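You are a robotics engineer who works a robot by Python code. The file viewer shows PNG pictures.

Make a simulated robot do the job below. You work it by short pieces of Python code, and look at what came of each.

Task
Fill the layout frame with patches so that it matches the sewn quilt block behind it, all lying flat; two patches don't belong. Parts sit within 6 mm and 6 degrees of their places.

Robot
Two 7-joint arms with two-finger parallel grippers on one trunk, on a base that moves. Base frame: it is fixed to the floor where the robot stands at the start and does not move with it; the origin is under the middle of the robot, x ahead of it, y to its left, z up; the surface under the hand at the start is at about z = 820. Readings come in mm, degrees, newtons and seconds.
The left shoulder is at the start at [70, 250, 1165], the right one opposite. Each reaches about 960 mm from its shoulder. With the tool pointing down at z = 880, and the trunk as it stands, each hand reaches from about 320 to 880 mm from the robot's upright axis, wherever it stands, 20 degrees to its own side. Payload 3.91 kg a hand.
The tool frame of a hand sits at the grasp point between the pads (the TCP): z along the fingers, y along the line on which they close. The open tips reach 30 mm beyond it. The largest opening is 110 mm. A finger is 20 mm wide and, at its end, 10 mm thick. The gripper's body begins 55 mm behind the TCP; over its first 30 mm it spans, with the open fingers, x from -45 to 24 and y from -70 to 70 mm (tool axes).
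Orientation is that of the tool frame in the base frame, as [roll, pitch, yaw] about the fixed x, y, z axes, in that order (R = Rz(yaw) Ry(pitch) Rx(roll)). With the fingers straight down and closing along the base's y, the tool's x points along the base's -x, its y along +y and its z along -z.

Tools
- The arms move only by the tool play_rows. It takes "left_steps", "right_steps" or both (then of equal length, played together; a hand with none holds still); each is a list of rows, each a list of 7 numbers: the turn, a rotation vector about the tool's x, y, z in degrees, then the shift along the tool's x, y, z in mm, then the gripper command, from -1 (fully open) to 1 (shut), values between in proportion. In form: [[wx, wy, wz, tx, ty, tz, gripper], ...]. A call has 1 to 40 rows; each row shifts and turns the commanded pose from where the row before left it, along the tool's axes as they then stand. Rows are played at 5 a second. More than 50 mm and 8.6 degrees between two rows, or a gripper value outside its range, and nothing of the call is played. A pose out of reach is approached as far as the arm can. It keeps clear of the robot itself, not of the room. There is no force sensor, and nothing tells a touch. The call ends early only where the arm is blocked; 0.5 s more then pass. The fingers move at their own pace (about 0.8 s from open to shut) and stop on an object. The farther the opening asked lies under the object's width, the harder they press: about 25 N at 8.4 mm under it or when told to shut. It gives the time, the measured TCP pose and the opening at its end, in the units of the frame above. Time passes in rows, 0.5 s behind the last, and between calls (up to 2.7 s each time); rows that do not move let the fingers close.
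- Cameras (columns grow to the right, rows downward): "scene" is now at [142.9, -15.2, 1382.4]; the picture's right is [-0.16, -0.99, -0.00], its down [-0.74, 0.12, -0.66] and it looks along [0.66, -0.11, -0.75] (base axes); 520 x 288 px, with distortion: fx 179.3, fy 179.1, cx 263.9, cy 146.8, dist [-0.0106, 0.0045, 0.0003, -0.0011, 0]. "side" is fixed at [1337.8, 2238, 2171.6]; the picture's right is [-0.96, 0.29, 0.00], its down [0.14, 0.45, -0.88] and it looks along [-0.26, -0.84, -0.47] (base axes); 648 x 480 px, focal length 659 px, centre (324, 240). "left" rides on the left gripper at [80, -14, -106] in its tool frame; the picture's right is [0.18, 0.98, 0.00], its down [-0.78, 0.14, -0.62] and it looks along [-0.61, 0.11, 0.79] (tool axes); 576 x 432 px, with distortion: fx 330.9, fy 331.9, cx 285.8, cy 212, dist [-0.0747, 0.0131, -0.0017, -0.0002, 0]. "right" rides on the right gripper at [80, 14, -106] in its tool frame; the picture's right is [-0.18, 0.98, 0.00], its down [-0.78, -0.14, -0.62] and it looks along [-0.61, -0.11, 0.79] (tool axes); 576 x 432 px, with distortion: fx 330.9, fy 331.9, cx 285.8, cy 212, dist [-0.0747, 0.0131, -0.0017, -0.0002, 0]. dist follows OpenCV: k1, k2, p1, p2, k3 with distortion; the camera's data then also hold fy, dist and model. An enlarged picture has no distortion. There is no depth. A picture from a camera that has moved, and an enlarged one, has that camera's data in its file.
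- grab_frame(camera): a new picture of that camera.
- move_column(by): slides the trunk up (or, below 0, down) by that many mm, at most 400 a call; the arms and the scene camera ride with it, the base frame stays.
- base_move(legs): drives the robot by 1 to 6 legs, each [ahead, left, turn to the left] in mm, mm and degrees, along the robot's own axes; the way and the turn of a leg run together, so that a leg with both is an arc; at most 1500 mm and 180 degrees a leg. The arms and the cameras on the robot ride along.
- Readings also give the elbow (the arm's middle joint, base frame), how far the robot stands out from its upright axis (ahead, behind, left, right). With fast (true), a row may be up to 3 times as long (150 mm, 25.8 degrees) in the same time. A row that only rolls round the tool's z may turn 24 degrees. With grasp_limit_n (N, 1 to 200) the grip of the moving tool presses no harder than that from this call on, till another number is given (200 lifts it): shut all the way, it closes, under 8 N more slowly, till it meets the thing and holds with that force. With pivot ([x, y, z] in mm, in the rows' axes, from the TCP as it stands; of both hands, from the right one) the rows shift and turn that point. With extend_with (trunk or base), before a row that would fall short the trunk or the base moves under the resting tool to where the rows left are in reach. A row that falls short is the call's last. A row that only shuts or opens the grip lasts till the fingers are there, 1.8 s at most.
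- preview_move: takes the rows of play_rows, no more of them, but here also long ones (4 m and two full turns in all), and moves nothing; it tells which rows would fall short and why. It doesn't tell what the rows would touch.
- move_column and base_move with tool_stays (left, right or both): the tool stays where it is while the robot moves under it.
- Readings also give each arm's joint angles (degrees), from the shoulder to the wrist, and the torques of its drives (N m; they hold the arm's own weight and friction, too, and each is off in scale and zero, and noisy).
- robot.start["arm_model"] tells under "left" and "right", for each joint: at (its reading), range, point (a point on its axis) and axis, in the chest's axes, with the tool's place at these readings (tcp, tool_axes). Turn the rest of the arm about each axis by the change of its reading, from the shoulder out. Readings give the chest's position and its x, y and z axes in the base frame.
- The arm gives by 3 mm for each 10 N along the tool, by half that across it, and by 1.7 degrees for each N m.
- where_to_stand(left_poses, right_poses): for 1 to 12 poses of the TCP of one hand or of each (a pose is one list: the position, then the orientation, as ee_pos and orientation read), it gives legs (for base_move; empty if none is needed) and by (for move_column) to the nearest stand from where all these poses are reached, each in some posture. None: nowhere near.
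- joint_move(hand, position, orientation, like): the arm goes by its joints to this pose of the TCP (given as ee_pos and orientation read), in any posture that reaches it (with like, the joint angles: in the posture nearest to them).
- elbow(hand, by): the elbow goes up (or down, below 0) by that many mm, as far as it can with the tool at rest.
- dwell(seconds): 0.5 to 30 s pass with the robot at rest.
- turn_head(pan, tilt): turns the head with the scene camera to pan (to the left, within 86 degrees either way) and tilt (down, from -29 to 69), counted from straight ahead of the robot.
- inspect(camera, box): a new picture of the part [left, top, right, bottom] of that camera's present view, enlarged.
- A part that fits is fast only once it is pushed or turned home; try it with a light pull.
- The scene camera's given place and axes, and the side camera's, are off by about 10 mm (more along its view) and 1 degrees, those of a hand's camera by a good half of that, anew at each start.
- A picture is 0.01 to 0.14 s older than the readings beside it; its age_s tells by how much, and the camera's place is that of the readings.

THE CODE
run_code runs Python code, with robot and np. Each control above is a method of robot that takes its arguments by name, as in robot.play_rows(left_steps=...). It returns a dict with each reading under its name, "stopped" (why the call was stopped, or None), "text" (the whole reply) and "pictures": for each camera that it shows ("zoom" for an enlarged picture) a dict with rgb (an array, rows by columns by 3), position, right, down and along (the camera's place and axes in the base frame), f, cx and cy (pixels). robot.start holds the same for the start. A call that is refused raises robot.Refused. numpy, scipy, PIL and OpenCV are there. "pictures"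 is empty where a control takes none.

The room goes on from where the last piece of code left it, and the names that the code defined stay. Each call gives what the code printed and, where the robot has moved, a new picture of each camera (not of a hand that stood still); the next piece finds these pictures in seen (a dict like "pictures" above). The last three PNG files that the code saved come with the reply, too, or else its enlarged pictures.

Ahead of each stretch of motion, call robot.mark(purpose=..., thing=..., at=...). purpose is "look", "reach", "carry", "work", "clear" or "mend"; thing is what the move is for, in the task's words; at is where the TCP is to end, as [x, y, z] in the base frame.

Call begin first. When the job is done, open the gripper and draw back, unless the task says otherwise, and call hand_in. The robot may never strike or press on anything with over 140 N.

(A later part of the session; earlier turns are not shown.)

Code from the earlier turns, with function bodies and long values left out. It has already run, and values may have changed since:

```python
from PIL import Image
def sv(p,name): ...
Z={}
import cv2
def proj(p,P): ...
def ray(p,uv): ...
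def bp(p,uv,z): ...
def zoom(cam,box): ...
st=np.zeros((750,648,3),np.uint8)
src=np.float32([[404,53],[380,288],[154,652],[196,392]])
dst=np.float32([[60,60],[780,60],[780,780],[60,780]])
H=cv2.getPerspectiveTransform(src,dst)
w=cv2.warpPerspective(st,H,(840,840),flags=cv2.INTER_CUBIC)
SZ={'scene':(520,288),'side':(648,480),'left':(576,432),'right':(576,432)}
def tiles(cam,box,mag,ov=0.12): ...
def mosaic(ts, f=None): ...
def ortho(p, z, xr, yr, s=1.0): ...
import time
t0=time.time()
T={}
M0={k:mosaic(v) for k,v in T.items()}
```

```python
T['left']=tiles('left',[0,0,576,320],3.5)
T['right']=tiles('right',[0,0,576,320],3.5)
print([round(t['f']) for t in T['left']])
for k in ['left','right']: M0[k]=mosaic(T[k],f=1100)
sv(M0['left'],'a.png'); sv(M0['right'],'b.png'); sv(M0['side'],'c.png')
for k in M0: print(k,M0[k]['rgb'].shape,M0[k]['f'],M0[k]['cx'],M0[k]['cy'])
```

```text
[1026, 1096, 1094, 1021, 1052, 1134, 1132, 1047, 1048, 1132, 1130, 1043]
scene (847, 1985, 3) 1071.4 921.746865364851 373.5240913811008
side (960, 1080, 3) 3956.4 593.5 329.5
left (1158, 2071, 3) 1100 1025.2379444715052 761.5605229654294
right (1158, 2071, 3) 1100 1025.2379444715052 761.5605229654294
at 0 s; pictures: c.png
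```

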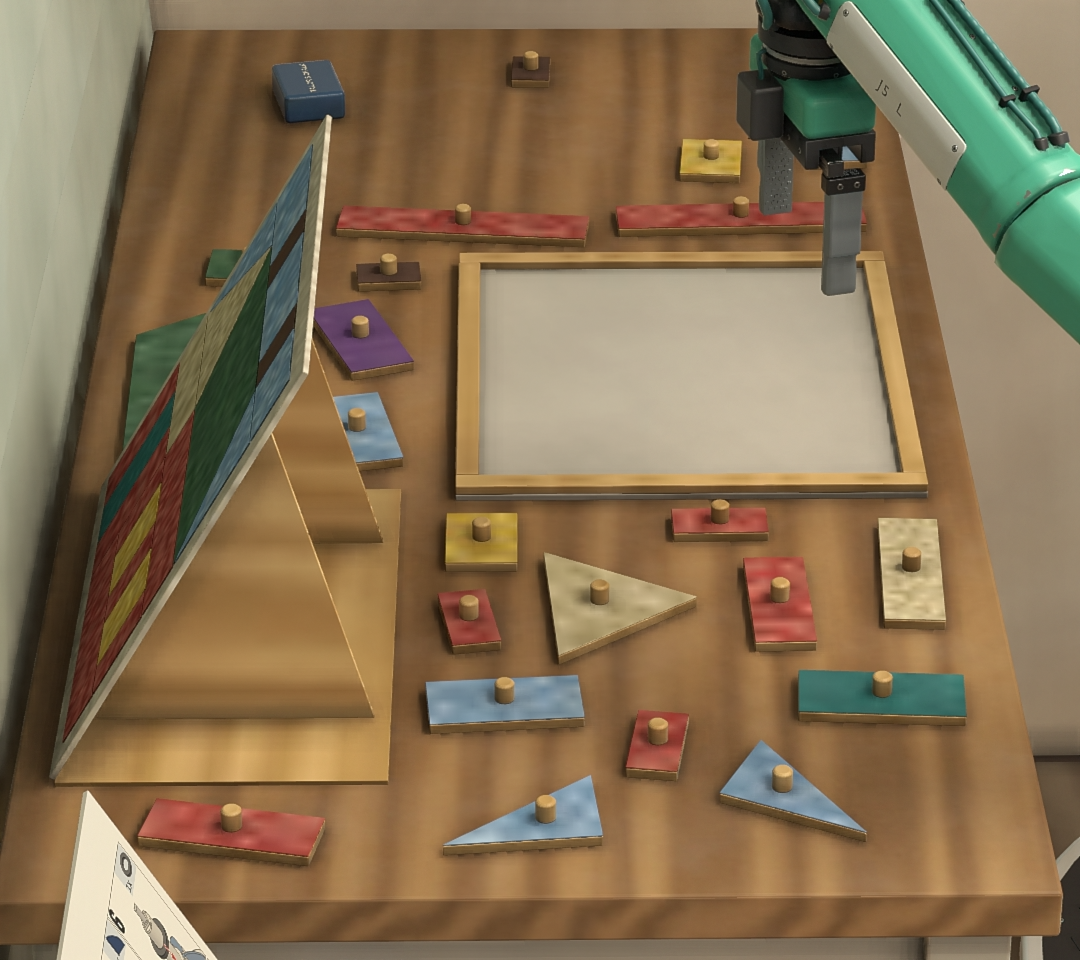

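View /workdir/runs/start0/a.png

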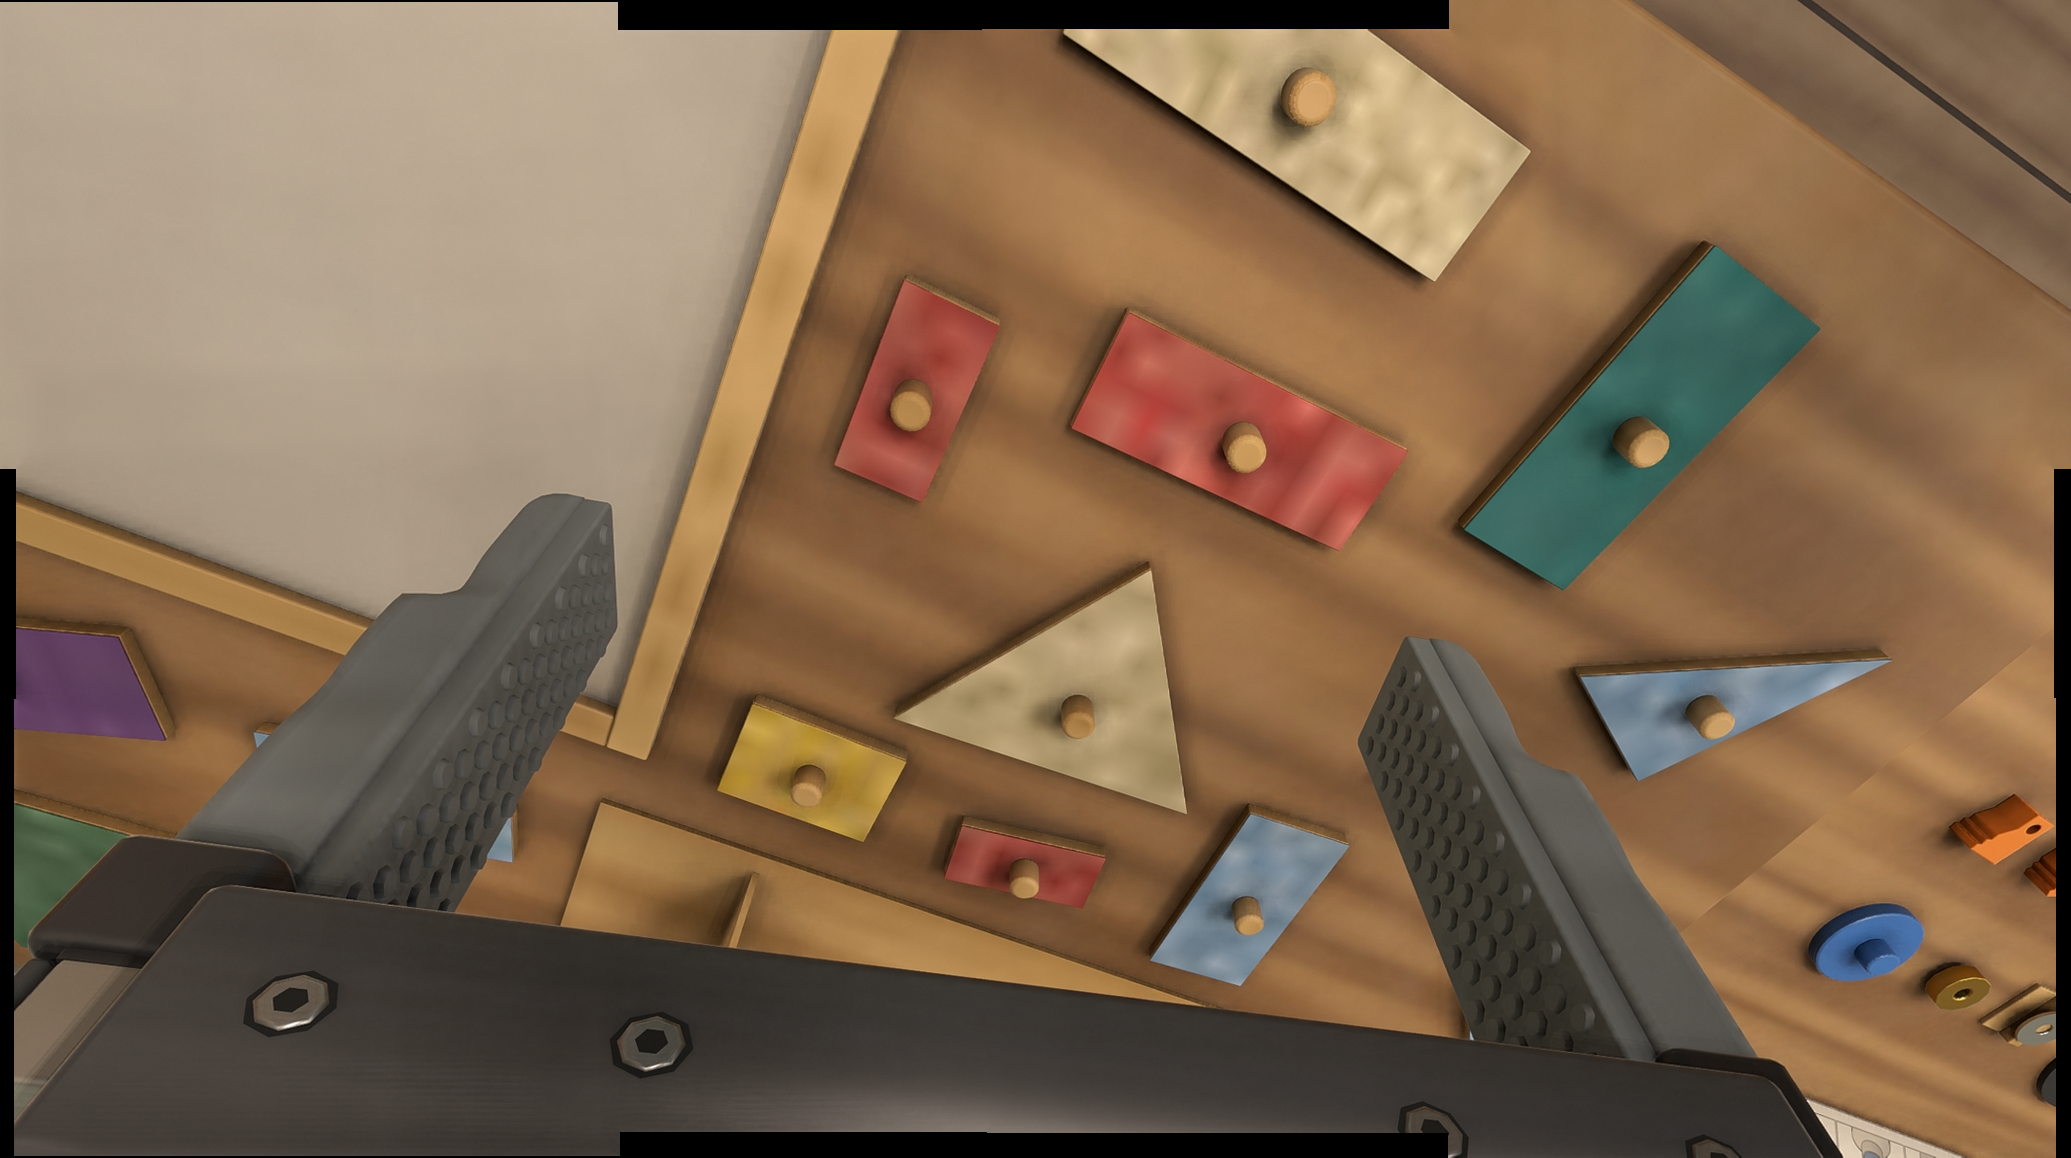

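View /workdir/runs/start0/b.png

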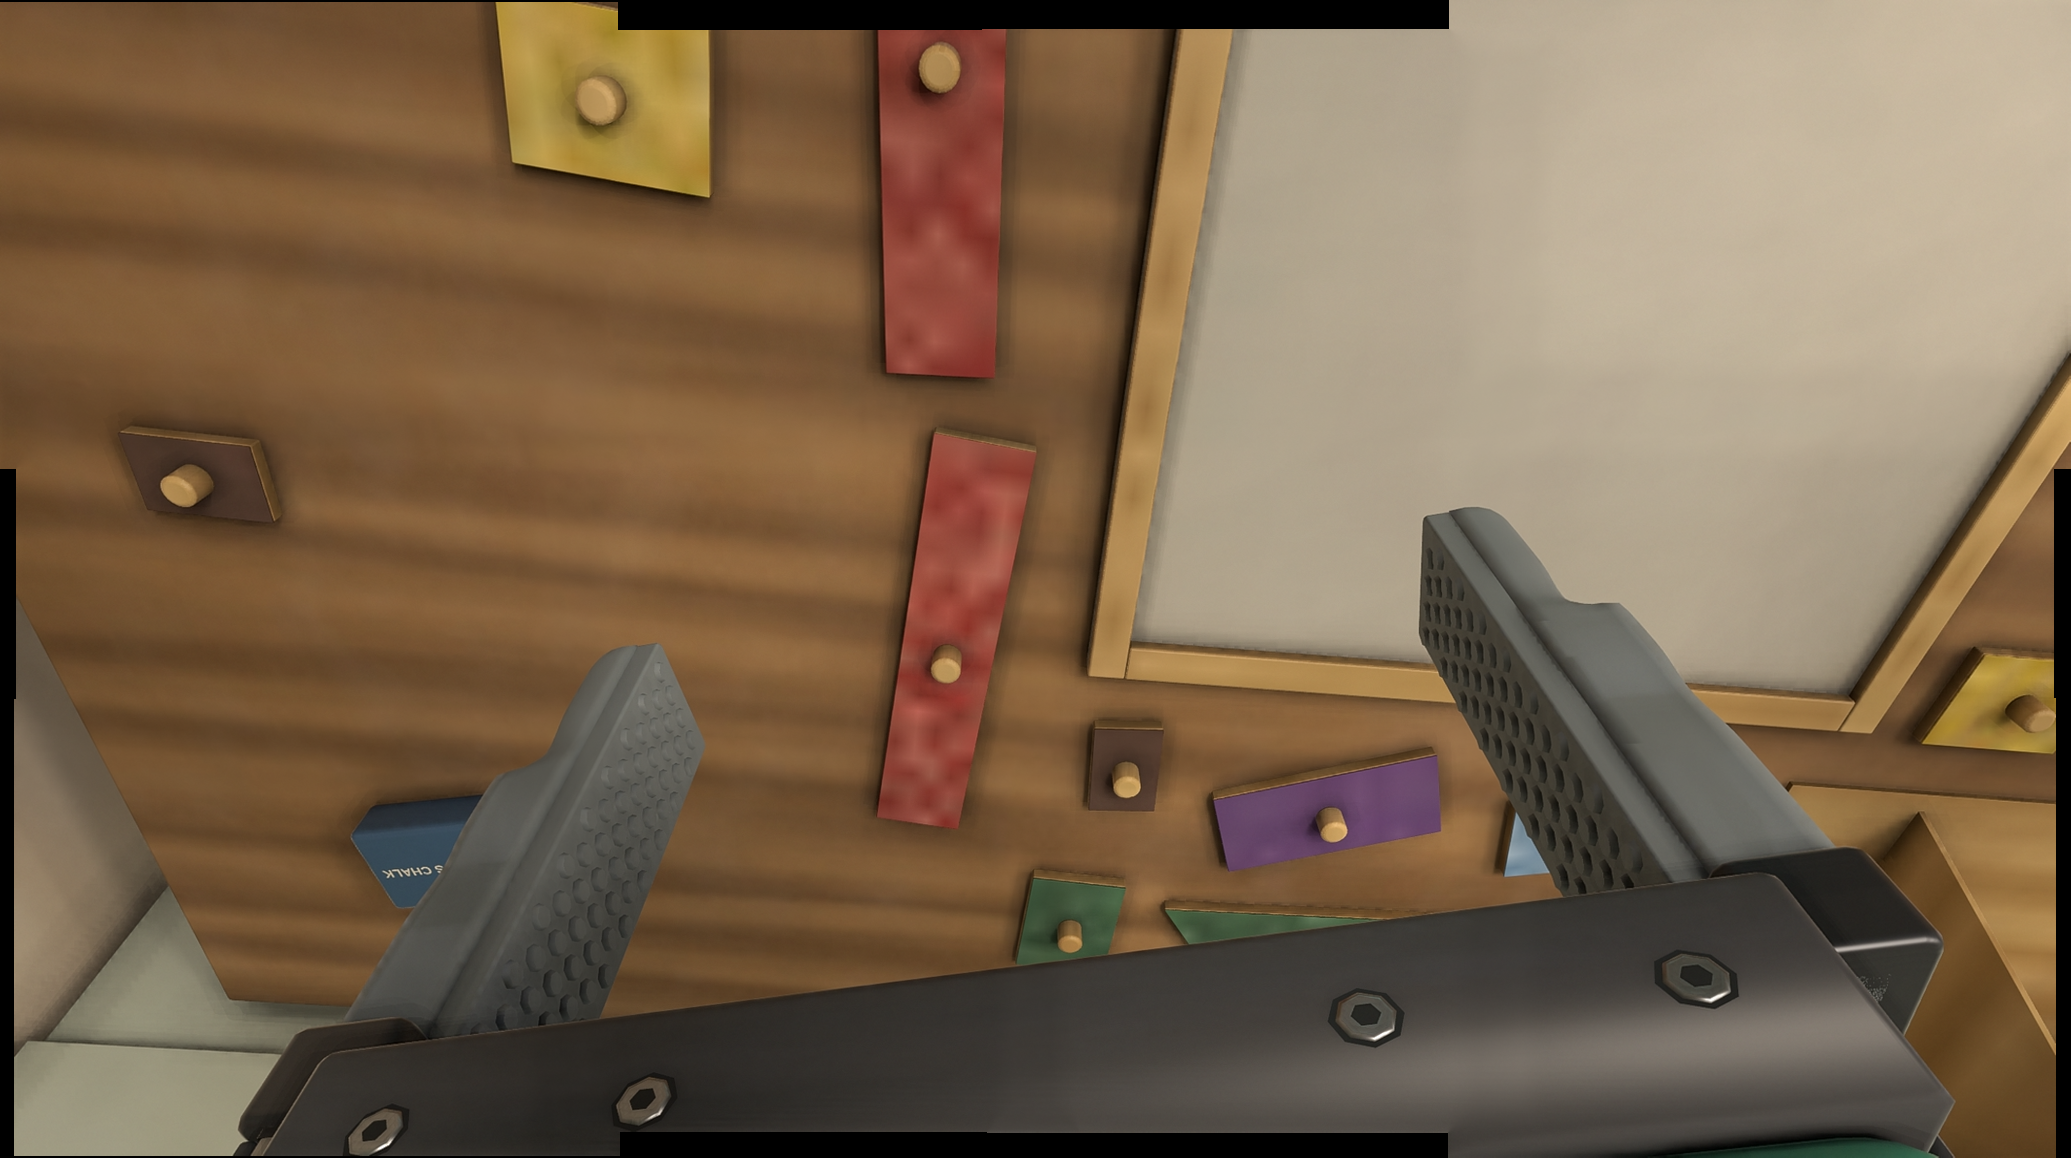

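```python
from scipy.optimize import least_squares
from scipy.spatial.transform import Rotation as Rot
# corner order for quads: fl, fr, nr, nl  (clockwise seen from above, far=+x, left=+y)
OB={'scene':{
'BT1':[(269,218),(299,304),(215,302)],'BT2':[(83,473),(216,381),(274,420)],
'RS3':[(296,325),(373,341),(349,372),(268,355)],'B3a':[(430,221),(490,223),(449,310),(387,308)],
'RS2':[(537,240),(620,238),(613,266),(528,268)],'Y1':[(666,246),(748,251),(734,294),(650,289)],
'GT':[(487,301),(659,307),(536,403)],'RD1':[(433,437),(589,449),(572,499),(412,487)],
'RS1':[(658,401),(704,404),(682,483),(633,480)],'TEAL':[(300,454),(368,463),(276,605),(201,595)],
'BE':[(419,554),(623,583),(600,645),(387,611)],'FO':[(785,256),(1264,292),(1323,713),(672,646)],
'B3b':[(852,193),(970,186),(977,226),(855,233)],'ROOF':[(880,90),(1097,99),(1174,170),(942,158)],
'GRN':[(1203,137),(1261,140),(1264,187),(1203,183)],'PUR':[(1019,211),(1145,192),(1164,227),(1035,249)],
'C1':[(1200,223),(1242,224),(1250,265),(1206,265)],'RL1':[(1318,215),(1371,222),(1385,406),(1325,401)],
'RL2':[(1359,433),(1421,435),(1503,720),(1427,716)],'Y2':[(1537,511),(1648,527),(1669,596),(1551,580)],
'B2':[(1626,671),(1746,676),(1787,763),(1658,760)],'C2':[(1762,374),(1835,380),(1859,417),(1783,411)]},
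'left':{'BE':[(1435,281),(1063,33),None,(1531,152)],'RS1':[(921,502),(835,464),(906,279),(999,324)],
'RD1':[(1339,550),(1072,427),(1128,314),(1407,451)],'TEAL':[(1563,590),(1464,528),(1715,246),(1820,327)],
'GT':[(1186,813),(896,718),(1151,569)],'Y1':[(863,841),(718,790),(754,703),(906,761)],
'RS2':[(1085,908),(946,877),(962,825),(1105,857)],'B3a':[(1241,985),(1151,959),(1251,812),(1348,844)],
'BT2':[(1891,658),(1639,780),(1580,676)],'FO':[(647,759),None,None,None],'PUR':[(166,740),None,None,(122,637)]},
'right':{'Y2':[(710,197),(513,162),None,None],'RL2':[(994,377),(887,372),None,None],
'RL1':[(958,828),(878,817),(935,432),(1036,451)],'C2':[(274,521),(147,509),(120,432),(252,445)],
'C1':[(1154,811),(1089,809),(1095,726),(1163,729)],'PUR':[(1441,830),(1229,870),(1213,798),(1437,755)],
'GRN':[None,None,(1033,877),(1125,886)],'ROOF':[None,None,(1166,909),None],'FO':[(1872,733),(1089,675),None,None],'Y1':[None,(1922,744),(1979,656),None]},
'side':{'Y1':[(446,563),(447,514),(517,513),(517,563)],'RS2':[(453,645),(439,592),(486,590),(501,642)],
'GT':[(559,656),(545,553),(696,597)],'RS1':[(672,533),(672,508),(767,508),(768,533)],
'RD1':[(755,642),(743,558),(804,558),(817,642)],'BE':[(887,620),(879,518),(937,519),(946,620)],
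'TEAL':[(799,712),(799,670),(964,674),(966,716)],'B3a':[(429,725),(426,682),(578,675),(584,717)],
'RS3':[(627,768),(640,711),(689,713),(678,772)],'BT2':[(866,832),(721,793),(762,741)],'BT1':[(444,847),(591,776),(602,837)],
'RD2':[(138,836),(153,799),(325,817),(310,857)],'RL1':[(336,229),(343,207),(589,217),(586,238)],'RL2':[(616,228),(618,206),None,None],
'Y2':[(680,173),(682,139),(742,141),(740,175)],'C2':[(512,80),(513,56),(551,57),(549,81)],'C1':[(357,284),(357,263),(420,262),(421,283)],
'PUR':[(352,371),None,(368,300),(413,363)],'FO':[(456,486),(459,253),(883,252),(927,484)]}}
KN={'scene':{'BT1':(256,263),'BT2':(182,413),'RS3':(314,340),'B3a':(434,254),'RS2':(571,242),'Y1':(697,259),'GT':(556,325),'RD1':(496,458),'RS1':(666,431),'TEAL':(279,517),'BE':(500,589),'B3b':(913,198),'ROOF':(1021,117),'GRN':(1236,151),'PUR':(1093,209),'C1':(1227,234),'RL1':(1354,293),'RL2':(1431,552),'Y2':(1609,543),'B2':(1715,708),'C2':(1821,385)},
'left':{'BE':(1311,97),'RS1':(910,411),'RD1':(1245,453),'TEAL':(1647,447),'GT':(1078,722),'Y1':(807,792),'RS2':(1025,885),'B3a':(1250,921),'BT2':(1716,723)},
'right':{'Y2':(597,101),'RL2':(939,67),'RL1':(945,669),'C2':(179,489),'C1':(1126,785),'PUR':(1333,830),'GRN':(1070,941)},
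'side':{'Y1':(481,523),'RS2':(469,600),'GT':(599,585),'RS1':(720,504),'RD1':(780,582),'BE':(912,552),'TEAL':(883,676),'B3a':(505,683),'RS3':(658,723),'BT2':(783,771),'BT1':(546,801),'RD2':(232,810),'RL1':(463,208),'RL2':(741,201),'Y2':(711,144),'C2':(531,55),'C1':(388,258),'PUR':(360,320),'B3b':(357,412)}}
def adj(p,d):
    q=dict(p); R=Rot.from_rotvec(np.radians(d[3:6])).as_matrix()
    q['position']=p['position']+d[:3]
    for k in ['right','down','along']: q[k]=R@p[k]
    return q
for m in M0.values():
    A=np.stack([m['right'],m['down'],m['along']],1); U,_,Vt=np.linalg.svd(A); A=U@Vt
    m['right'],m['down'],m['along']=A.T
cams=['scene','side','left','right']
pts={}
for c in cams:
    for n,l in OB[c].items():
        for i,u in enumerate(l):
            if u is not None: pts.setdefault((n,i),[]).append((c,u))
    for n,u in KN[c].items(): pts.setdefault((n,'k'),[]).append((c,u))
keys=list(pts)
x0=np.concatenate([np.zeros(24),[828,832,843]]+[bp(M0[pts[k][0][0]],np.array(pts[k][0][1]),828)[:2] for k in keys])
def res(x,det=False):
    C={c:adj(M0[c],x[6*i:6*i+6]) for i,c in enumerate(cams)}
    r=[];nm=[]
    for j,k in enumerate(keys):
        z=x[26] if k[1]=='k' else (x[25] if k[0]=='FO' else x[24])
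        P=np.r_[x[27+2*j:29+2*j],z]
        for c,u in pts[k]: r.append((proj(C[c],P)-u)/1.0); nm.append((k,c))
    if det: return C,r,nm
    pr=[x[0:3]/7,x[3:6]/0.7,x[6:9]/8,x[9:12]/0.7,x[12:15]/3.5,x[15:18]/0.4,x[18:21]/3.5,x[21:24]/0.4]
    return np.concatenate(r+pr)
s=least_squares(res,x0,loss='soft_l1',f_scale=1.5)
np.set_printoptions(precision=2,suppress=True,linewidth=160)
print(s.x[:24].reshape(4,6),s.x[24:27])
C0,r,nm=res(s.x,True); e=np.linalg.norm(r,axis=1); print('rms',np.sqrt((e**2).mean()),[(nm[i],e[i].round(1)) for i in np.argsort(-e)[:8]])
XY={k:s.x[27+2*j:29+2*j] for j,k in enumerate(keys)}
names=sorted({k[0] for k in keys})
for n in names:
    P=np.array([XY[(n,i)] for i in range(4) if (n,i) in XY]); d=np.roll(P,-1,0)-P
    print(n,'len',np.linalg.norm(d,axis=1),'ang',np.degrees(np.arctan2(d[:,1],d[:,0])),'c',P.mean(0),'knob off',XY.get((n,'k'),P.mean(0))-P.mean(0))
```

```text
[[ 11.85   5.48 -10.54   0.34   0.06   0.35]
 [  3.01   2.61  -6.55  -0.17   0.44   0.31]
 [ -0.86  -0.78  -0.61  -0.22   0.06   0.17]
 [ -1.76  -0.94   4.87   0.14   0.64  -0.01]] [827.62 831.54 839.12]
rms 1.006397499876283 [((('C2', 1), 'scene'), np.float64(3.9)), ((('Y1', 2), 'right'), np.float64(3.6)), ((('C2', 3), 'scene'), np.float64(3.1)), ((('RL2', 0), 'side'), np.float64(3.0)), ((('RL1', 2), 'scene'), np.float64(2.5)), ((('PUR', 1), 'scene'), np.float64(2.4)), ((('RS1', 'k'), 'scene'), np.float64(2.3)), ((('Y1', 2), 'left'), np.float64(2.3))]
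B2 len [63.34 47.55 64.92 49.05] ang [-101.59  167.31   79.69  -14.48] c [ 327.57 -449.54] knob off [-0.5   0.71]
B3a len [47.34 95.   46.29 95.23] ang [-102.12  168.94   78.14  -10.43] c [795.99 259.18] knob off [-1.17 -0.18]
B3b len [94.62 48.9  94.14 48.35] ang [-93.9  175.82  85.77  -3.61] c [ 801.58 -100.26] knob off [ 0.12 -0.18]
BE len [126.86  38.98 127.72  38.48] ang [-108.26  162.73   71.52  -18.54] c [498.71 181.56] knob off [-0.43 -0.34]
BT1 len [112.75  62.43  92.73] ang [-156.23   79.08   -9.85] c [806.76 389.51] knob off [-0.76 -1.94]
BT2 len [ 92.75  62.89 112.05] ang [ -41.45 -131.46  104.41] c [662.64 397.52] knob off [-0.44 -0.15]
C1 len [31.4  47.74 31.18 47.68] ang [-102.87  168.01   77.    -11.72] c [ 723.15 -326.14] knob off [-0.29 -0.28]
C2 len [47.63 31.34 47.26 31.18] ang [-106.3   161.68   73.51  -17.66] c [ 518.65 -657.56] knob off [-0.42 -0.28]
FO len [351.13 318.69 350.18 318.33] ang [-105.31  164.7    74.63  -15.13] c [ 558.74 -123.82] knob off [0. 0.]
GRN len [47.92 64.45 46.94 61.71] ang [-104.26  161.28   72.47  -17.93] c [ 819.29 -367.4 ] knob off [-0.93  0.25]
GT len [125.25 112.59 113.34] ang [-101.94  134.68   22.01] c [706.08 164.52] knob off [-0.68 -0.46]
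PUR len [102.6   46.19 103.42  46.37] ang [ -85.73 -175.43   94.36    3.56] c [ 767.27 -234.15] knob off [-0.43 -0.45]
RD1 len [102.76  38.51 102.26  38.91] ang [-104.43  166.06   75.79  -13.21] c [594.1  193.93] knob off [-0.25 -0.47]
RD2 len [ 38.26 104.4   40.9  103.63] ang [-114.2   153.63   64.53  -27.84] c [986.21 346.05] knob off [-0.99 -0.57]
RL1 len [ 38.84 191.01  38.27 191.35] ang [-111.05  158.62   69.47  -21.21] c [ 647.81 -392.87] knob off [-0.34 -0.43]
RL2 len [ 38.69 189.92  39.21 190.72] ang [-103.33  166.72   77.84  -13.43] c [ 438.76 -347.39] knob off [-0.43 -0.25]
ROOF len [190.9  112.67 189.35 111.82] ang [-103.44 -161.36   75.95   19.86] c [ 892.16 -206.34] knob off [-0.46  1.14]
RS1 len [30.6  63.31 30.34 63.64] ang [-105.54  165.34   75.08  -14.43] c [599.62  88.75] knob off [ 0.14 -0.2 ]
RS2 len [63.29 30.71 62.77 31.07] ang [-96.74 174.29  83.58  -4.76] c [791.87 160.08] knob off [-0.43 -0.35]
RS3 len [62.67 30.05 64.33 30.53] ang [-114.2   159.12   66.27  -24.06] c [718.71 328.45] knob off [-0.87 -0.62]
TEAL len [ 47.14 102.51  46.61 103.1 ] ang [-109.45  160.77   71.28  -18.93] c [569.35 316.73] knob off [-0.38 -0.26]
Y1 len [62.43 46.73 63.13 46.84] ang [-105.39  165.48   74.72  -15.37] c [758.4   66.85] knob off [-0.59  0.13]
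Y2 len [62.91 47.26 63.59 47.85] ang [-109.61  160.61   70.92  -20.21] c [ 428.25 -452.68] knob off [-0.03  0.29]
at 0 s; pictures: none, as the robot has not moved
```

```python
def crop(p,P,half,scale=1):
    u=proj(p,P); x,y=int(u[0]),int(u[1])
    return cv2.resize(p['rgb'][max(0,y-half):y+half,max(0,x-half):x+half],None,fx=scale,fy=scale,interpolation=cv2.INTER_CUBIC)
a=zoom('left',[180,185,276,257]); b=zoom('right',[290,160,386,232]); c=zoom('left',[440,160,536,232]); d=zoom('left',[110,120,206,192])
im=np.vstack([np.hstack([a['rgb'],b['rgb']]),np.hstack([c['rgb'],d['rgb']])])
Image.fromarray(cv2.resize(im,None,fx=1.6,fy=1.6,interpolation=cv2.INTER_CUBIC)).save('a.png')
Image.fromarray(cv2.resize(M0['side']['rgb'][430:600,420:720],None,fx=5,fy=5,interpolation=cv2.INTER_CUBIC)).save('b.png')
```

```text
at 0 s; pictures: a.png, b.png
```

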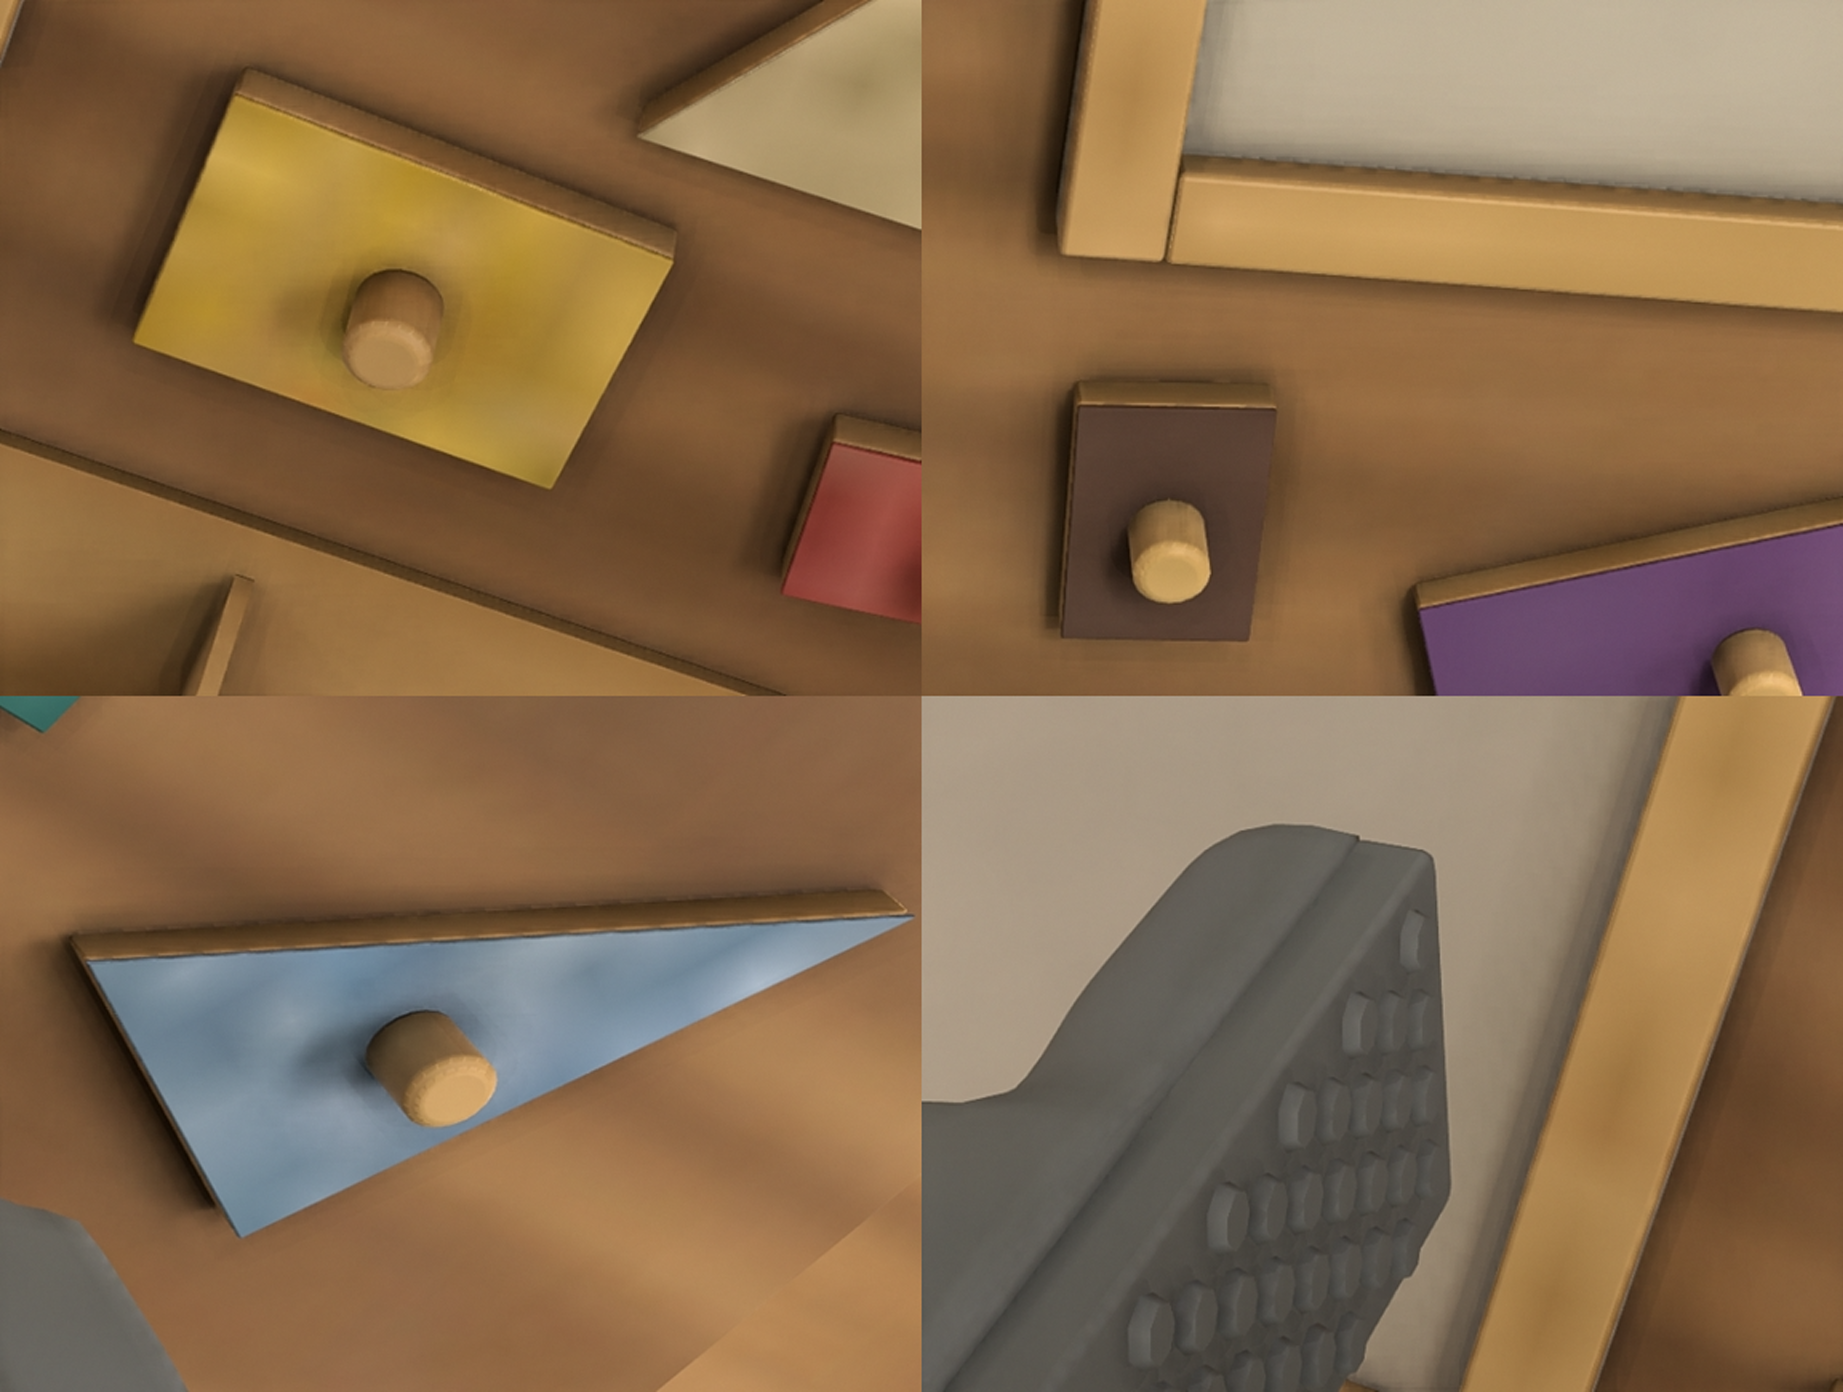

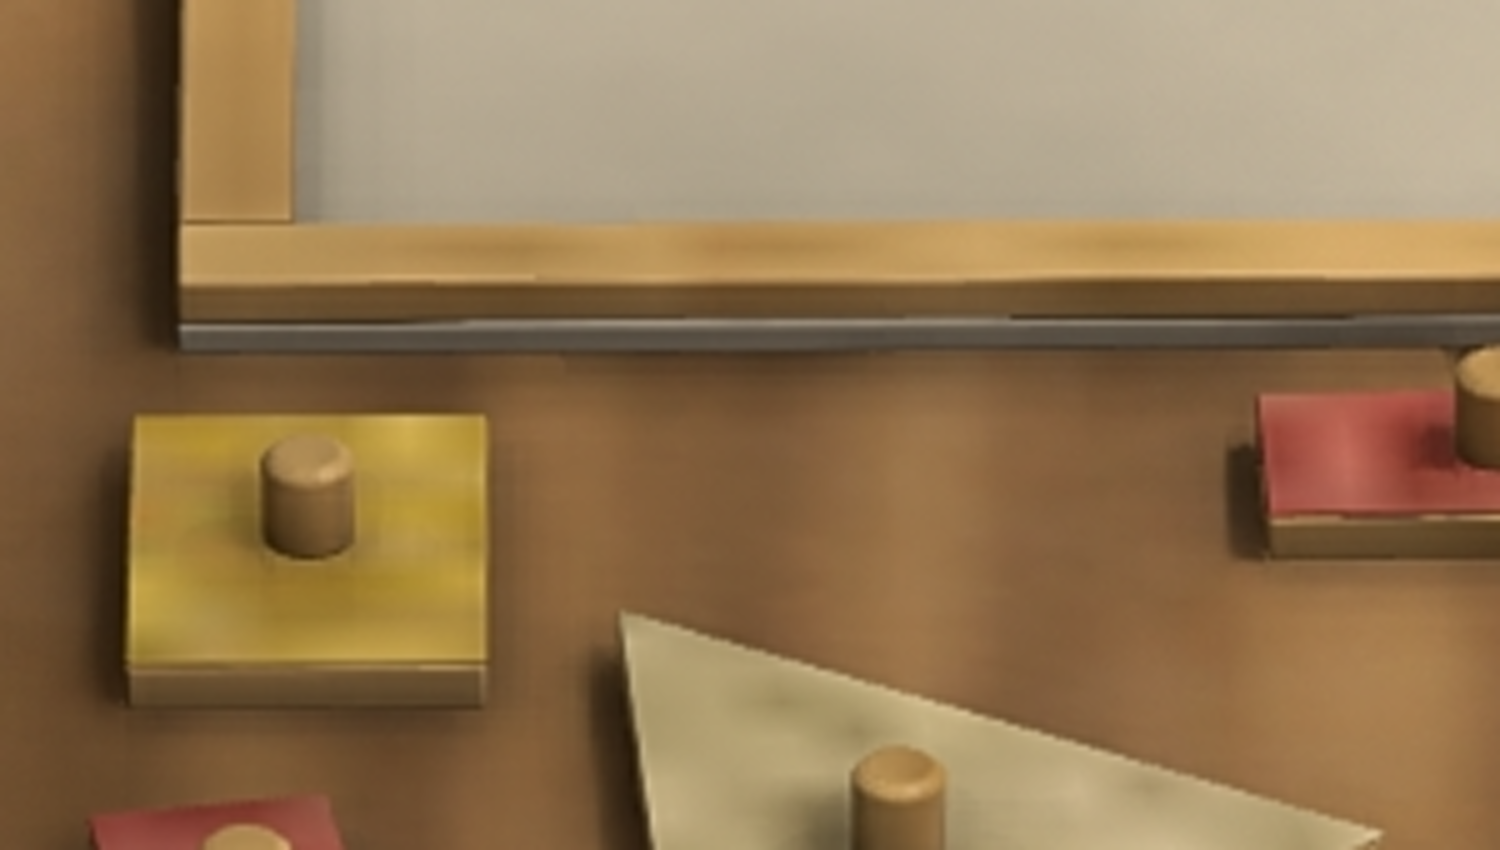

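```python
def Rrpy(o): return Rot.from_euler('xyz',o,degrees=True).as_matrix()
S=robot.start
for h in ['left','right']:
    R=Rrpy(S[h+'_orientation']); t=np.array(S[h+'_ee_pos']); p=M0[h]
    print(h,'cam in tool',R.T@(p['position']-t),R.T@p['right'],R.T@p['along'])
    for y in (-55,55):
        for x in (10,-10): print((x,y),proj(p,t+R@[x,y,30]),proj(C0[h],t+R@[x,y,30]))
def tri(obs):
    A=np.zeros((3,3));b=np.zeros(3)
    for p,u in obs:
        d=ray(p,np.array(u,float)); d/=np.linalg.norm(d); Pm=np.eye(3)-np.outer(d,d); A+=Pm;b+=Pm@p['position']
    return np.linalg.solve(A,b)
z1=zoom('scene',[170,45,256,93]); z2=zoom('scene',[30,50,160,122])
Image.fromarray(np.vstack([z1['rgb'],z2['rgb']])).save('a.png')
ims=[]
for h,bx in [('left',[125,125,197,179]),('left',[370,165,442,219]),('right',[135,165,207,219]),('right',[380,125,452,179])]:
    z=zoom(h,bx); Z[h+str(bx[0])]=z; ims.append(z['rgb']); print(z['f'],z['cx'],z['cy'])
Image.fromarray(np.vstack([np.hstack(ims[:2]),np.hstack(ims[2:])])).save('b.png')
```

```text
left cam in tool [  79.11  -12.36 -107.76] [ 0.18  0.98 -0.  ] [-0.6   0.11  0.79]
(10, -55) [613.49 482.03] [621.05 491.35]
(-10, -55) [620.24 611.67] [626.73 620.1 ]
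(10, 55) [1399.34  610.3 ] [1405.03  622.13]
(-10, 55) [1349.68  721.49] [1354.67  732.45]
right cam in tool [  80.5   14.5 -106.8] [-0.18  0.98 -0.  ] [-0.61 -0.11  0.79]
(10, -55) [636.82 624.41] [656.8  629.42]
(-10, -55) [687.51 734.38] [704.36 736.72]
(10, 55) [1419.77  496.43] [1414.76  505.11]
(-10, 55) [1414.38  624.58] [1410.36  629.29]
2541.2 1261.7 684.0
2562.6 -655.7 373.6
2568.8 1190.1 373.7
2532.2 -725.9 683.0
at 0 s; pictures: a.png, b.png
```

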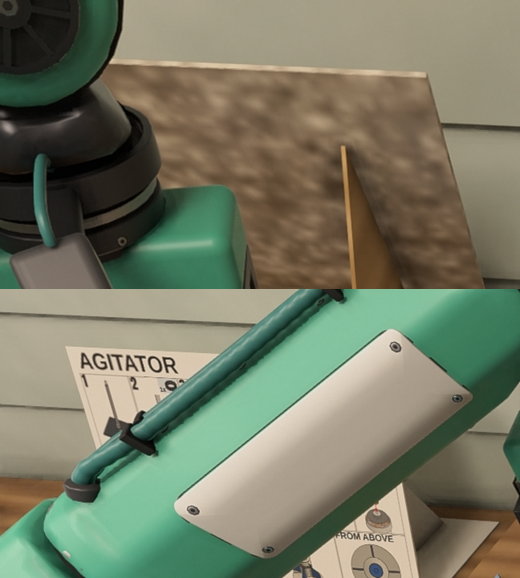

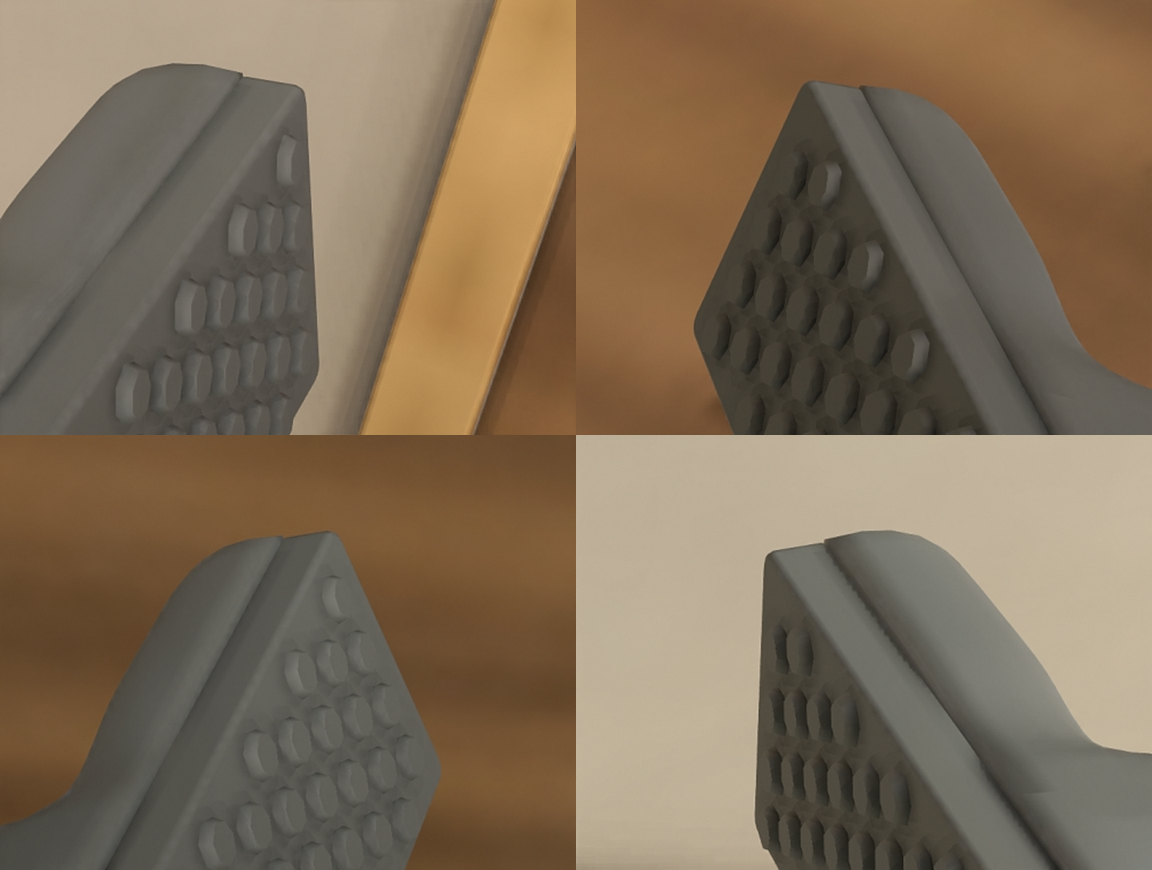

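```python
r=robot.grab_frame(camera='left'); print(r['text']); print(r.keys()); print({k:v for k,v in r['pictures']['left'].items() if k!='rgb'})
def like(z,c):  # zoom tile with corrected pose
    q=dict(z); q['cx']-=0.5;q['cy']-=0.5
    for k in ['position','right','down','along']: q[k]=c[k]
    return q
top_r=tri([(like(z1,C0['scene']),(427,72)),(C0['side'],(329,117))]); print('top right',top_r)
U=np.array([np.cos(np.radians(-15.2)),np.sin(np.radians(-15.2))]); V=np.array([-U[1],U[0]])
uv=lambda P:np.array([P[0]*U[0]+P[1]*U[1],P[0]*V[0]+P[1]*V[1],*P[2:]])
top_l=bp(C0['side'],np.array([307,374.]),top_r[2]); print('top left',top_l,uv(top_l),uv(top_r))
for nme,u in [('base nl',(388,779)),('base nr',(401,490)),('base fl',(55,780)),('sup1',(373,716)),('sup2',(381,541)),('table nl',(1061,893)),('table fr',(155,31)),('table nr',(895,28))]:
    P=bp(C0['side'],np.array(u,float),822); print(nme,P,uv(P))
print('sup top',uv(tri([(like(z1,C0['scene']),(344,146)),(C0['side'],(311,340))])))
P=tri([(like(z2,C0['scene']),(66,347-289)),(M0['side'],(0,0))])
d=ray(C0['side'],np.array([88,792.]))
for z in (950,1000,1050,1100): print(z,uv(bp(C0['side'],np.array([88,792.]),z)), proj(like(z2,C0['scene']),bp(C0['side'],np.array([88,792.]),z)))
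Z['rob']=zoom('side',[300,80,560,272]); sv(Z['rob'],'a.png')
Z['rob2']=zoom('side',[300,250,560,442]); sv(Z['rob2'],'b.png')
Z['rob3']=zoom('side',[310,105,400,172]); sv(Z['rob3'],'c.png')
```

```text
taken
dict_keys(['stopped', 'text', 'taken', 'pictures'])
{'position': array([ 474.8,  102.2, 1172.1]), 'right': array([-0.18,  0.98,  0.  ]), 'down': array([0.78, 0.14, 0.61]), 'along': array([ 0.6 ,  0.11, -0.79]), 'f': 330.9, 'cx': 285.8, 'cy': 212.0, 'fy': 331.9, 'dist': array([-0.07,  0.01, -0.  , -0.  ,  0.  ]), 'model': 'radial', 'age_s': 0.025}
top right [ 832.73  -28.84 1101.41]
top left [ 924.81  309.94 1101.41] [ 811.2   541.57 1101.41] [ 811.16  190.5  1101.41]
base nl [884.03 315.13 822.  ] [770.48 535.89 822.  ]
base nr [791.63 -18.36 822.  ] [768.75 189.84 822.  ]
base fl [1075.82  260.81  822.  ] [969.81 533.76 822.  ]
sup1 [876.27 246.05 822.  ] [781.1  467.19 822.  ]
sup2 [820.89  43.37 822.  ] [780.8  257.08 822.  ]
table nl [540.56 535.01 822.  ] [381.37 658.02 822.  ]
table fr [ 801.4 -832.3  822. ] [ 991.59 -593.06  822.  ]
table nr [ 192.43 -666.63  822.  ] [ 360.48 -592.86  822.  ]
sup top [ 836.73  274.24 1011.55]
950 [925.85 734.21 950.  ] [437.62 100.62]
1000 [ 916.82  807.44 1000.  ] [352.57  60.45]
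1050 [ 907.79  880.67 1050.  ] [259.56  16.52]
1100 [ 898.76  953.9  1100.  ] [157.41 -31.74]
at 0 s; pictures: a.png, b.png, c.png
```

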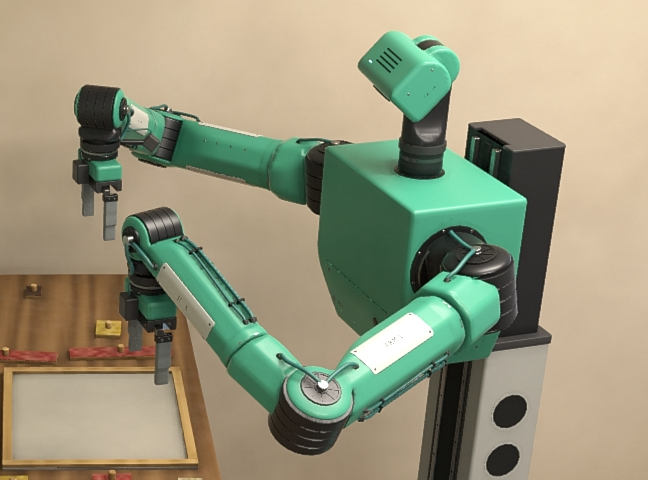

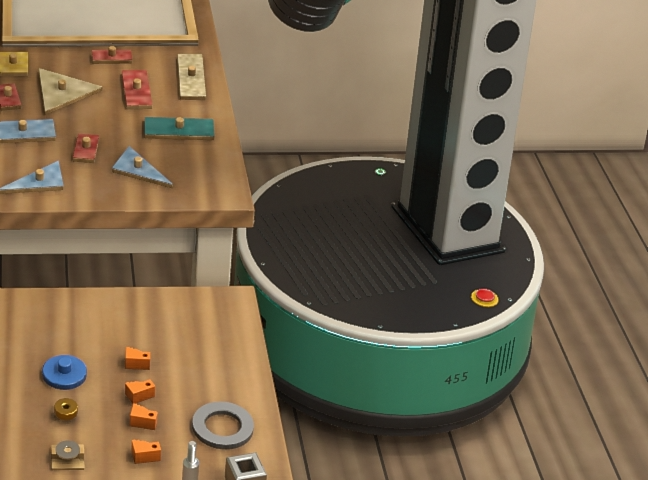

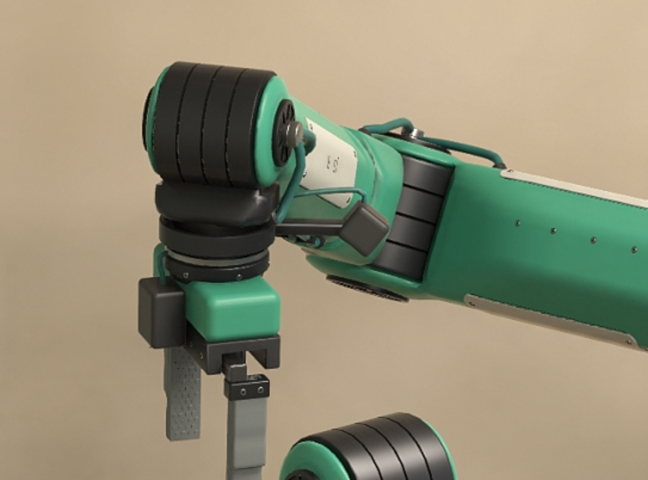

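```python
src=r'''
import numpy as np, cv2
from scipy.ndimage import gaussian_filter1d
from scipy.spatial.transform import Rotation as Rot
def rect(w,h): return [(0,0),(w,0),(w,h),(0,h)]
# shapes in frame coordinates (a to the right, b away), counter-clockwise
SH={'B3':rect(96,48),'B2':rect(64,48),'C':rect(32,48),'BE':rect(128,40),'RD':rect(40,104),'TEAL':rect(48,104),'RL':rect(192,40),'RS':rect(32,64),'Y':rect(48,64),
 'GT':[(0,0),(128,0),(64,96)],'BTL':[(0,0),(64,96),(0,96)],'BTR':[(64,0),(64,96),(0,96)],'ROOF':[(64,0),(256,0),(192,96),(0,96)]}
KIND={'B3a':'B3','B3b':'B3','B2':'B2','C1':'C','C2':'C','BE':'BE','RD1':'RD','RD2':'RD','TEAL':'TEAL','PUR':'TEAL','RL1':'RL','RL2':'RL','RS1':'RS','RS2':'RS','RS3':'RS','Y1':'Y','Y2':'Y','GRN':'Y','GT':'GT','BT1':'BTR','BT2':'BTL','ROOF':'ROOF'}
_pc={}
def poly(kind,g=0.6,sc=1.0):
    key=(kind,g,sc)
    if key in _pc: return _pc[key]
    P=np.array(SH[kind],float); P=(P-P.mean(0))*sc
    d=np.roll(P,-1,0)-P; n=np.stack([d[:,1],-d[:,0]],1); n/=np.linalg.norm(n,axis=1)[:,None]
    c=(n*P).sum(1)-g
    Q=np.array([np.linalg.solve(np.array([n[i-1],n[i]]),[c[i-1],c[i]]) for i in range(len(P))])
    if len(_pc)>2000: _pc.clear()
    _pc[key]=Q
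    return Q
def R2(th):
    c,s=np.cos(np.radians(th)),np.sin(np.radians(th)); return np.array([[c,-s],[s,c]])
def Rz(th):
    R=np.eye(3); R[:2,:2]=R2(th); return R
def rv(v): return cv2.Rodrigues(np.radians(np.asarray(v,float)))[0]
def place3(Q,pose,z):
    W=Q@R2(pose[2]).T+pose[:2]; return np.c_[W,np.full(len(W),z)]
def pj(cam,P):
    d=(P-cam[0])@cam[1]; return cam[3]+cam[2]*d[...,:2]/d[...,2:3]
def bpc(cam,uv,z):
    uv=np.asarray(uv,float); d=np.concatenate([(uv-cam[3])/cam[2],np.ones(uv.shape[:-1]+(1,))],-1)@cam[1].T
    return cam[0]+d*((z-cam[0][2])/d[...,2])[...,None]
def scan(img,mask,cam,P0,P1,n,R,mode='first',blk=3.0,end=2.0):
    L=np.linalg.norm(P1-P0); e=(P1-P0)/L
    nb=int((L-2*end)/blk)
    if nb<1: return np.zeros((0,2))
    ts=end+(np.arange(nb*5)+0.5)*(L-2*end)/(nb*5)
    mid=(P0+P1)/2
    if ((np.array([P0,P1])-cam[0])@cam[1][:,2]).min()<30: return np.zeros((0,2))
    a=pj(cam,mid+n*0.5)-pj(cam,mid-n*0.5); b=pj(cam,mid+e*0.5)-pj(cam,mid-e*0.5); b/=np.linalg.norm(b)
    ppm=abs(a[0]*b[1]-a[1]*b[0]); ds=0.5/ppm; k=int(max(R*ppm,2.5)*2)+5
    ss=np.arange(-k,k+1)*ds
    uv=pj(cam,P0+ts[:,None,None]*e+ss[None,:,None]*n).astype(np.float32)
    c=cv2.remap(img,uv[...,0],uv[...,1],cv2.INTER_CUBIC).astype(float).reshape(nb,5,-1,3).mean(1)
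    m=cv2.remap(mask,uv[...,0],uv[...,1],cv2.INTER_NEAREST,borderMode=cv2.BORDER_CONSTANT,borderValue=0).reshape(nb,-1).min(1)
    tb=ts.reshape(nb,5).mean(1)
    if mode=='chroma':
        q=(c[...,0]-c[...,2])/(c.sum(-1)+10)*400; G=-gaussian_filter1d(q,1.5,axis=1,order=1)*2
    else: G=np.linalg.norm(gaussian_filter1d(c,1.3,axis=1,order=1),axis=-1)*2
    out=[]
    for j in range(nb):
        if not m[j]: continue
        g=G[j]; mx=g[4:-4].max(); thr=max(0.4*mx,4.0) if mode=='first' else max(mx*0.999,4.0)
        for i in range(4,len(g)-4):
            if g[i]>=thr and g[i]>=g[i-1] and g[i]>g[i+1]:
                dd=0.5*(g[i-1]-g[i+1])/(g[i-1]-2*g[i]+g[i+1]-1e-9)
                out.append((tb[j],ss[i]+dd*ds)); break
    if len(out)<3: return np.zeros((0,2))
    o=np.array(out); tol=max(0.9/ppm,0.1)
    best=None; rng=np.random.default_rng(0)
    for _ in range(60):
        i,j=rng.choice(len(o),2,replace=False); sl=(o[j,1]-o[i,1])/(o[j,0]-o[i,0])
        if abs(sl)>0.09: continue
        inl=np.abs(o[i,1]+sl*(o[:,0]-o[i,0])-o[:,1])<tol
        if best is None or inl.sum()>best.sum(): best=inl
    if best is None or best.sum()<max(3,0.45*len(o)): return np.zeros((0,2))
    o=o[best]; ng=max(1,min(6,len(o)//3))
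    o=np.array([q.mean(0) for q in np.array_split(o,ng)])
    return pj(cam,P0+o[:,:1]*e+o[:,1:]*n)
def hull_off(mask,cam,P):
    P=np.asarray(P,float); dz=(P-cam[0])@cam[1][:,2]
    if dz.min()<3: 
        P=P[dz>=3]
        if len(P)<3: return
    u=np.clip(pj(cam,P),-2e4,2e4).astype(np.int32); cv2.fillConvexPoly(mask,cv2.convexHull(u),0)
def box(x,y,z): return np.array([(a,b,c) for a in x for b in y for c in z],float)
_ca=np.linspace(0,2*np.pi,12,endpoint=False)
def knob(c,r=7.0,h=13): return np.array([(c[0]+r*np.cos(a),c[1]+r*np.sin(a),c[2]+z) for a in _ca for z in (0,h)])
def linres(cam,P0,P1,u):
    a=pj(cam,P0); b=pj(cam,P1); d=b-a; d/=np.linalg.norm(d,axis=-1,keepdims=True)
    return (u[:,0]-a[...,0])*d[...,1]-(u[:,1]-a[...,1])*d[...,0]
'''
open('vis.py','w').write(src); exec(src)
# initial patch poses (theta = direction of the patch's a axis in the base frame)
POSE={}
for n in KIND:
    W=np.array([XY[(n,i)] for i in range(4) if (n,i) in XY])[::-1]; Q=poly(KIND[n]); best=None
    for s_ in range(len(Q)):
        Wr=np.roll(W,s_,0); a=Q-Q.mean(0); b=Wr-Wr.mean(0)
        th=np.degrees(np.arctan2((a[:,0]*b[:,1]-a[:,1]*b[:,0]).sum(),(a*b).sum())); t=Wr.mean(0)-R2(th)@Q.mean(0)
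        e=np.abs(Q@R2(th).T+t-Wr).max()+1e-2*abs((th+105.2+180)%360-180)
        if best is None or e<best[0]: best=(e,np.r_[t,th])
    POSE[n]=best[1]; print(n,round(best[0],1),best[1],round((best[1][2]+105.2+180)%360-180,1))
```

```text
B3a 1.6 [795.99 259.18 169.01] -85.8
B3b 1.2 [ 801.58 -100.26  -94.03] 11.2
B2 2.1 [ 327.57 -449.54 -101.9 ] 3.3
C1 0.8 [ 723.15 -326.14 -102.18] 3.0
C2 1.7 [ 518.65 -657.56  -16.88] 88.3
BE 0.6 [ 498.71  181.56 -108.33] -3.1
RD1 1.4 [594.1  193.93 165.77] -89.0
RD2 1.8 [ 986.21  346.05 -116.82] -11.6
TEAL 0.2 [ 569.35  316.73 -109.08] -3.9
PUR 1.1 [ 767.27 -234.15 -175.73] -70.5
RL1 1.3 [ 647.81 -392.87  -21.28] 83.9
RL2 1.5 [ 438.76 -347.39  166.67] -88.1
RS1 0.5 [ 599.62   88.75 -104.67] 0.5
RS2 1.3 [791.87 160.08 173.68] -81.1
RS3 1.9 [718.71 328.45 -23.68] 81.5
Y1 1.2 [758.4   66.85 164.81] -90.0
Y2 1.5 [ 428.25 -452.68  -19.51] 85.7
GRN 1.4 [ 819.29 -367.4  -107.45] -2.3
GT 2.2 [706.12 164.51  78.24] -176.6
BT1 2.3 [807.02 389.49  79.95] -174.8
BT2 0.7 [ 662.46  397.71 -131.67] -26.5
ROOF 1.4 [ 892.16 -206.34 -103.93] 1.3
at 0 s; pictures: none, as the robot has not moved
```

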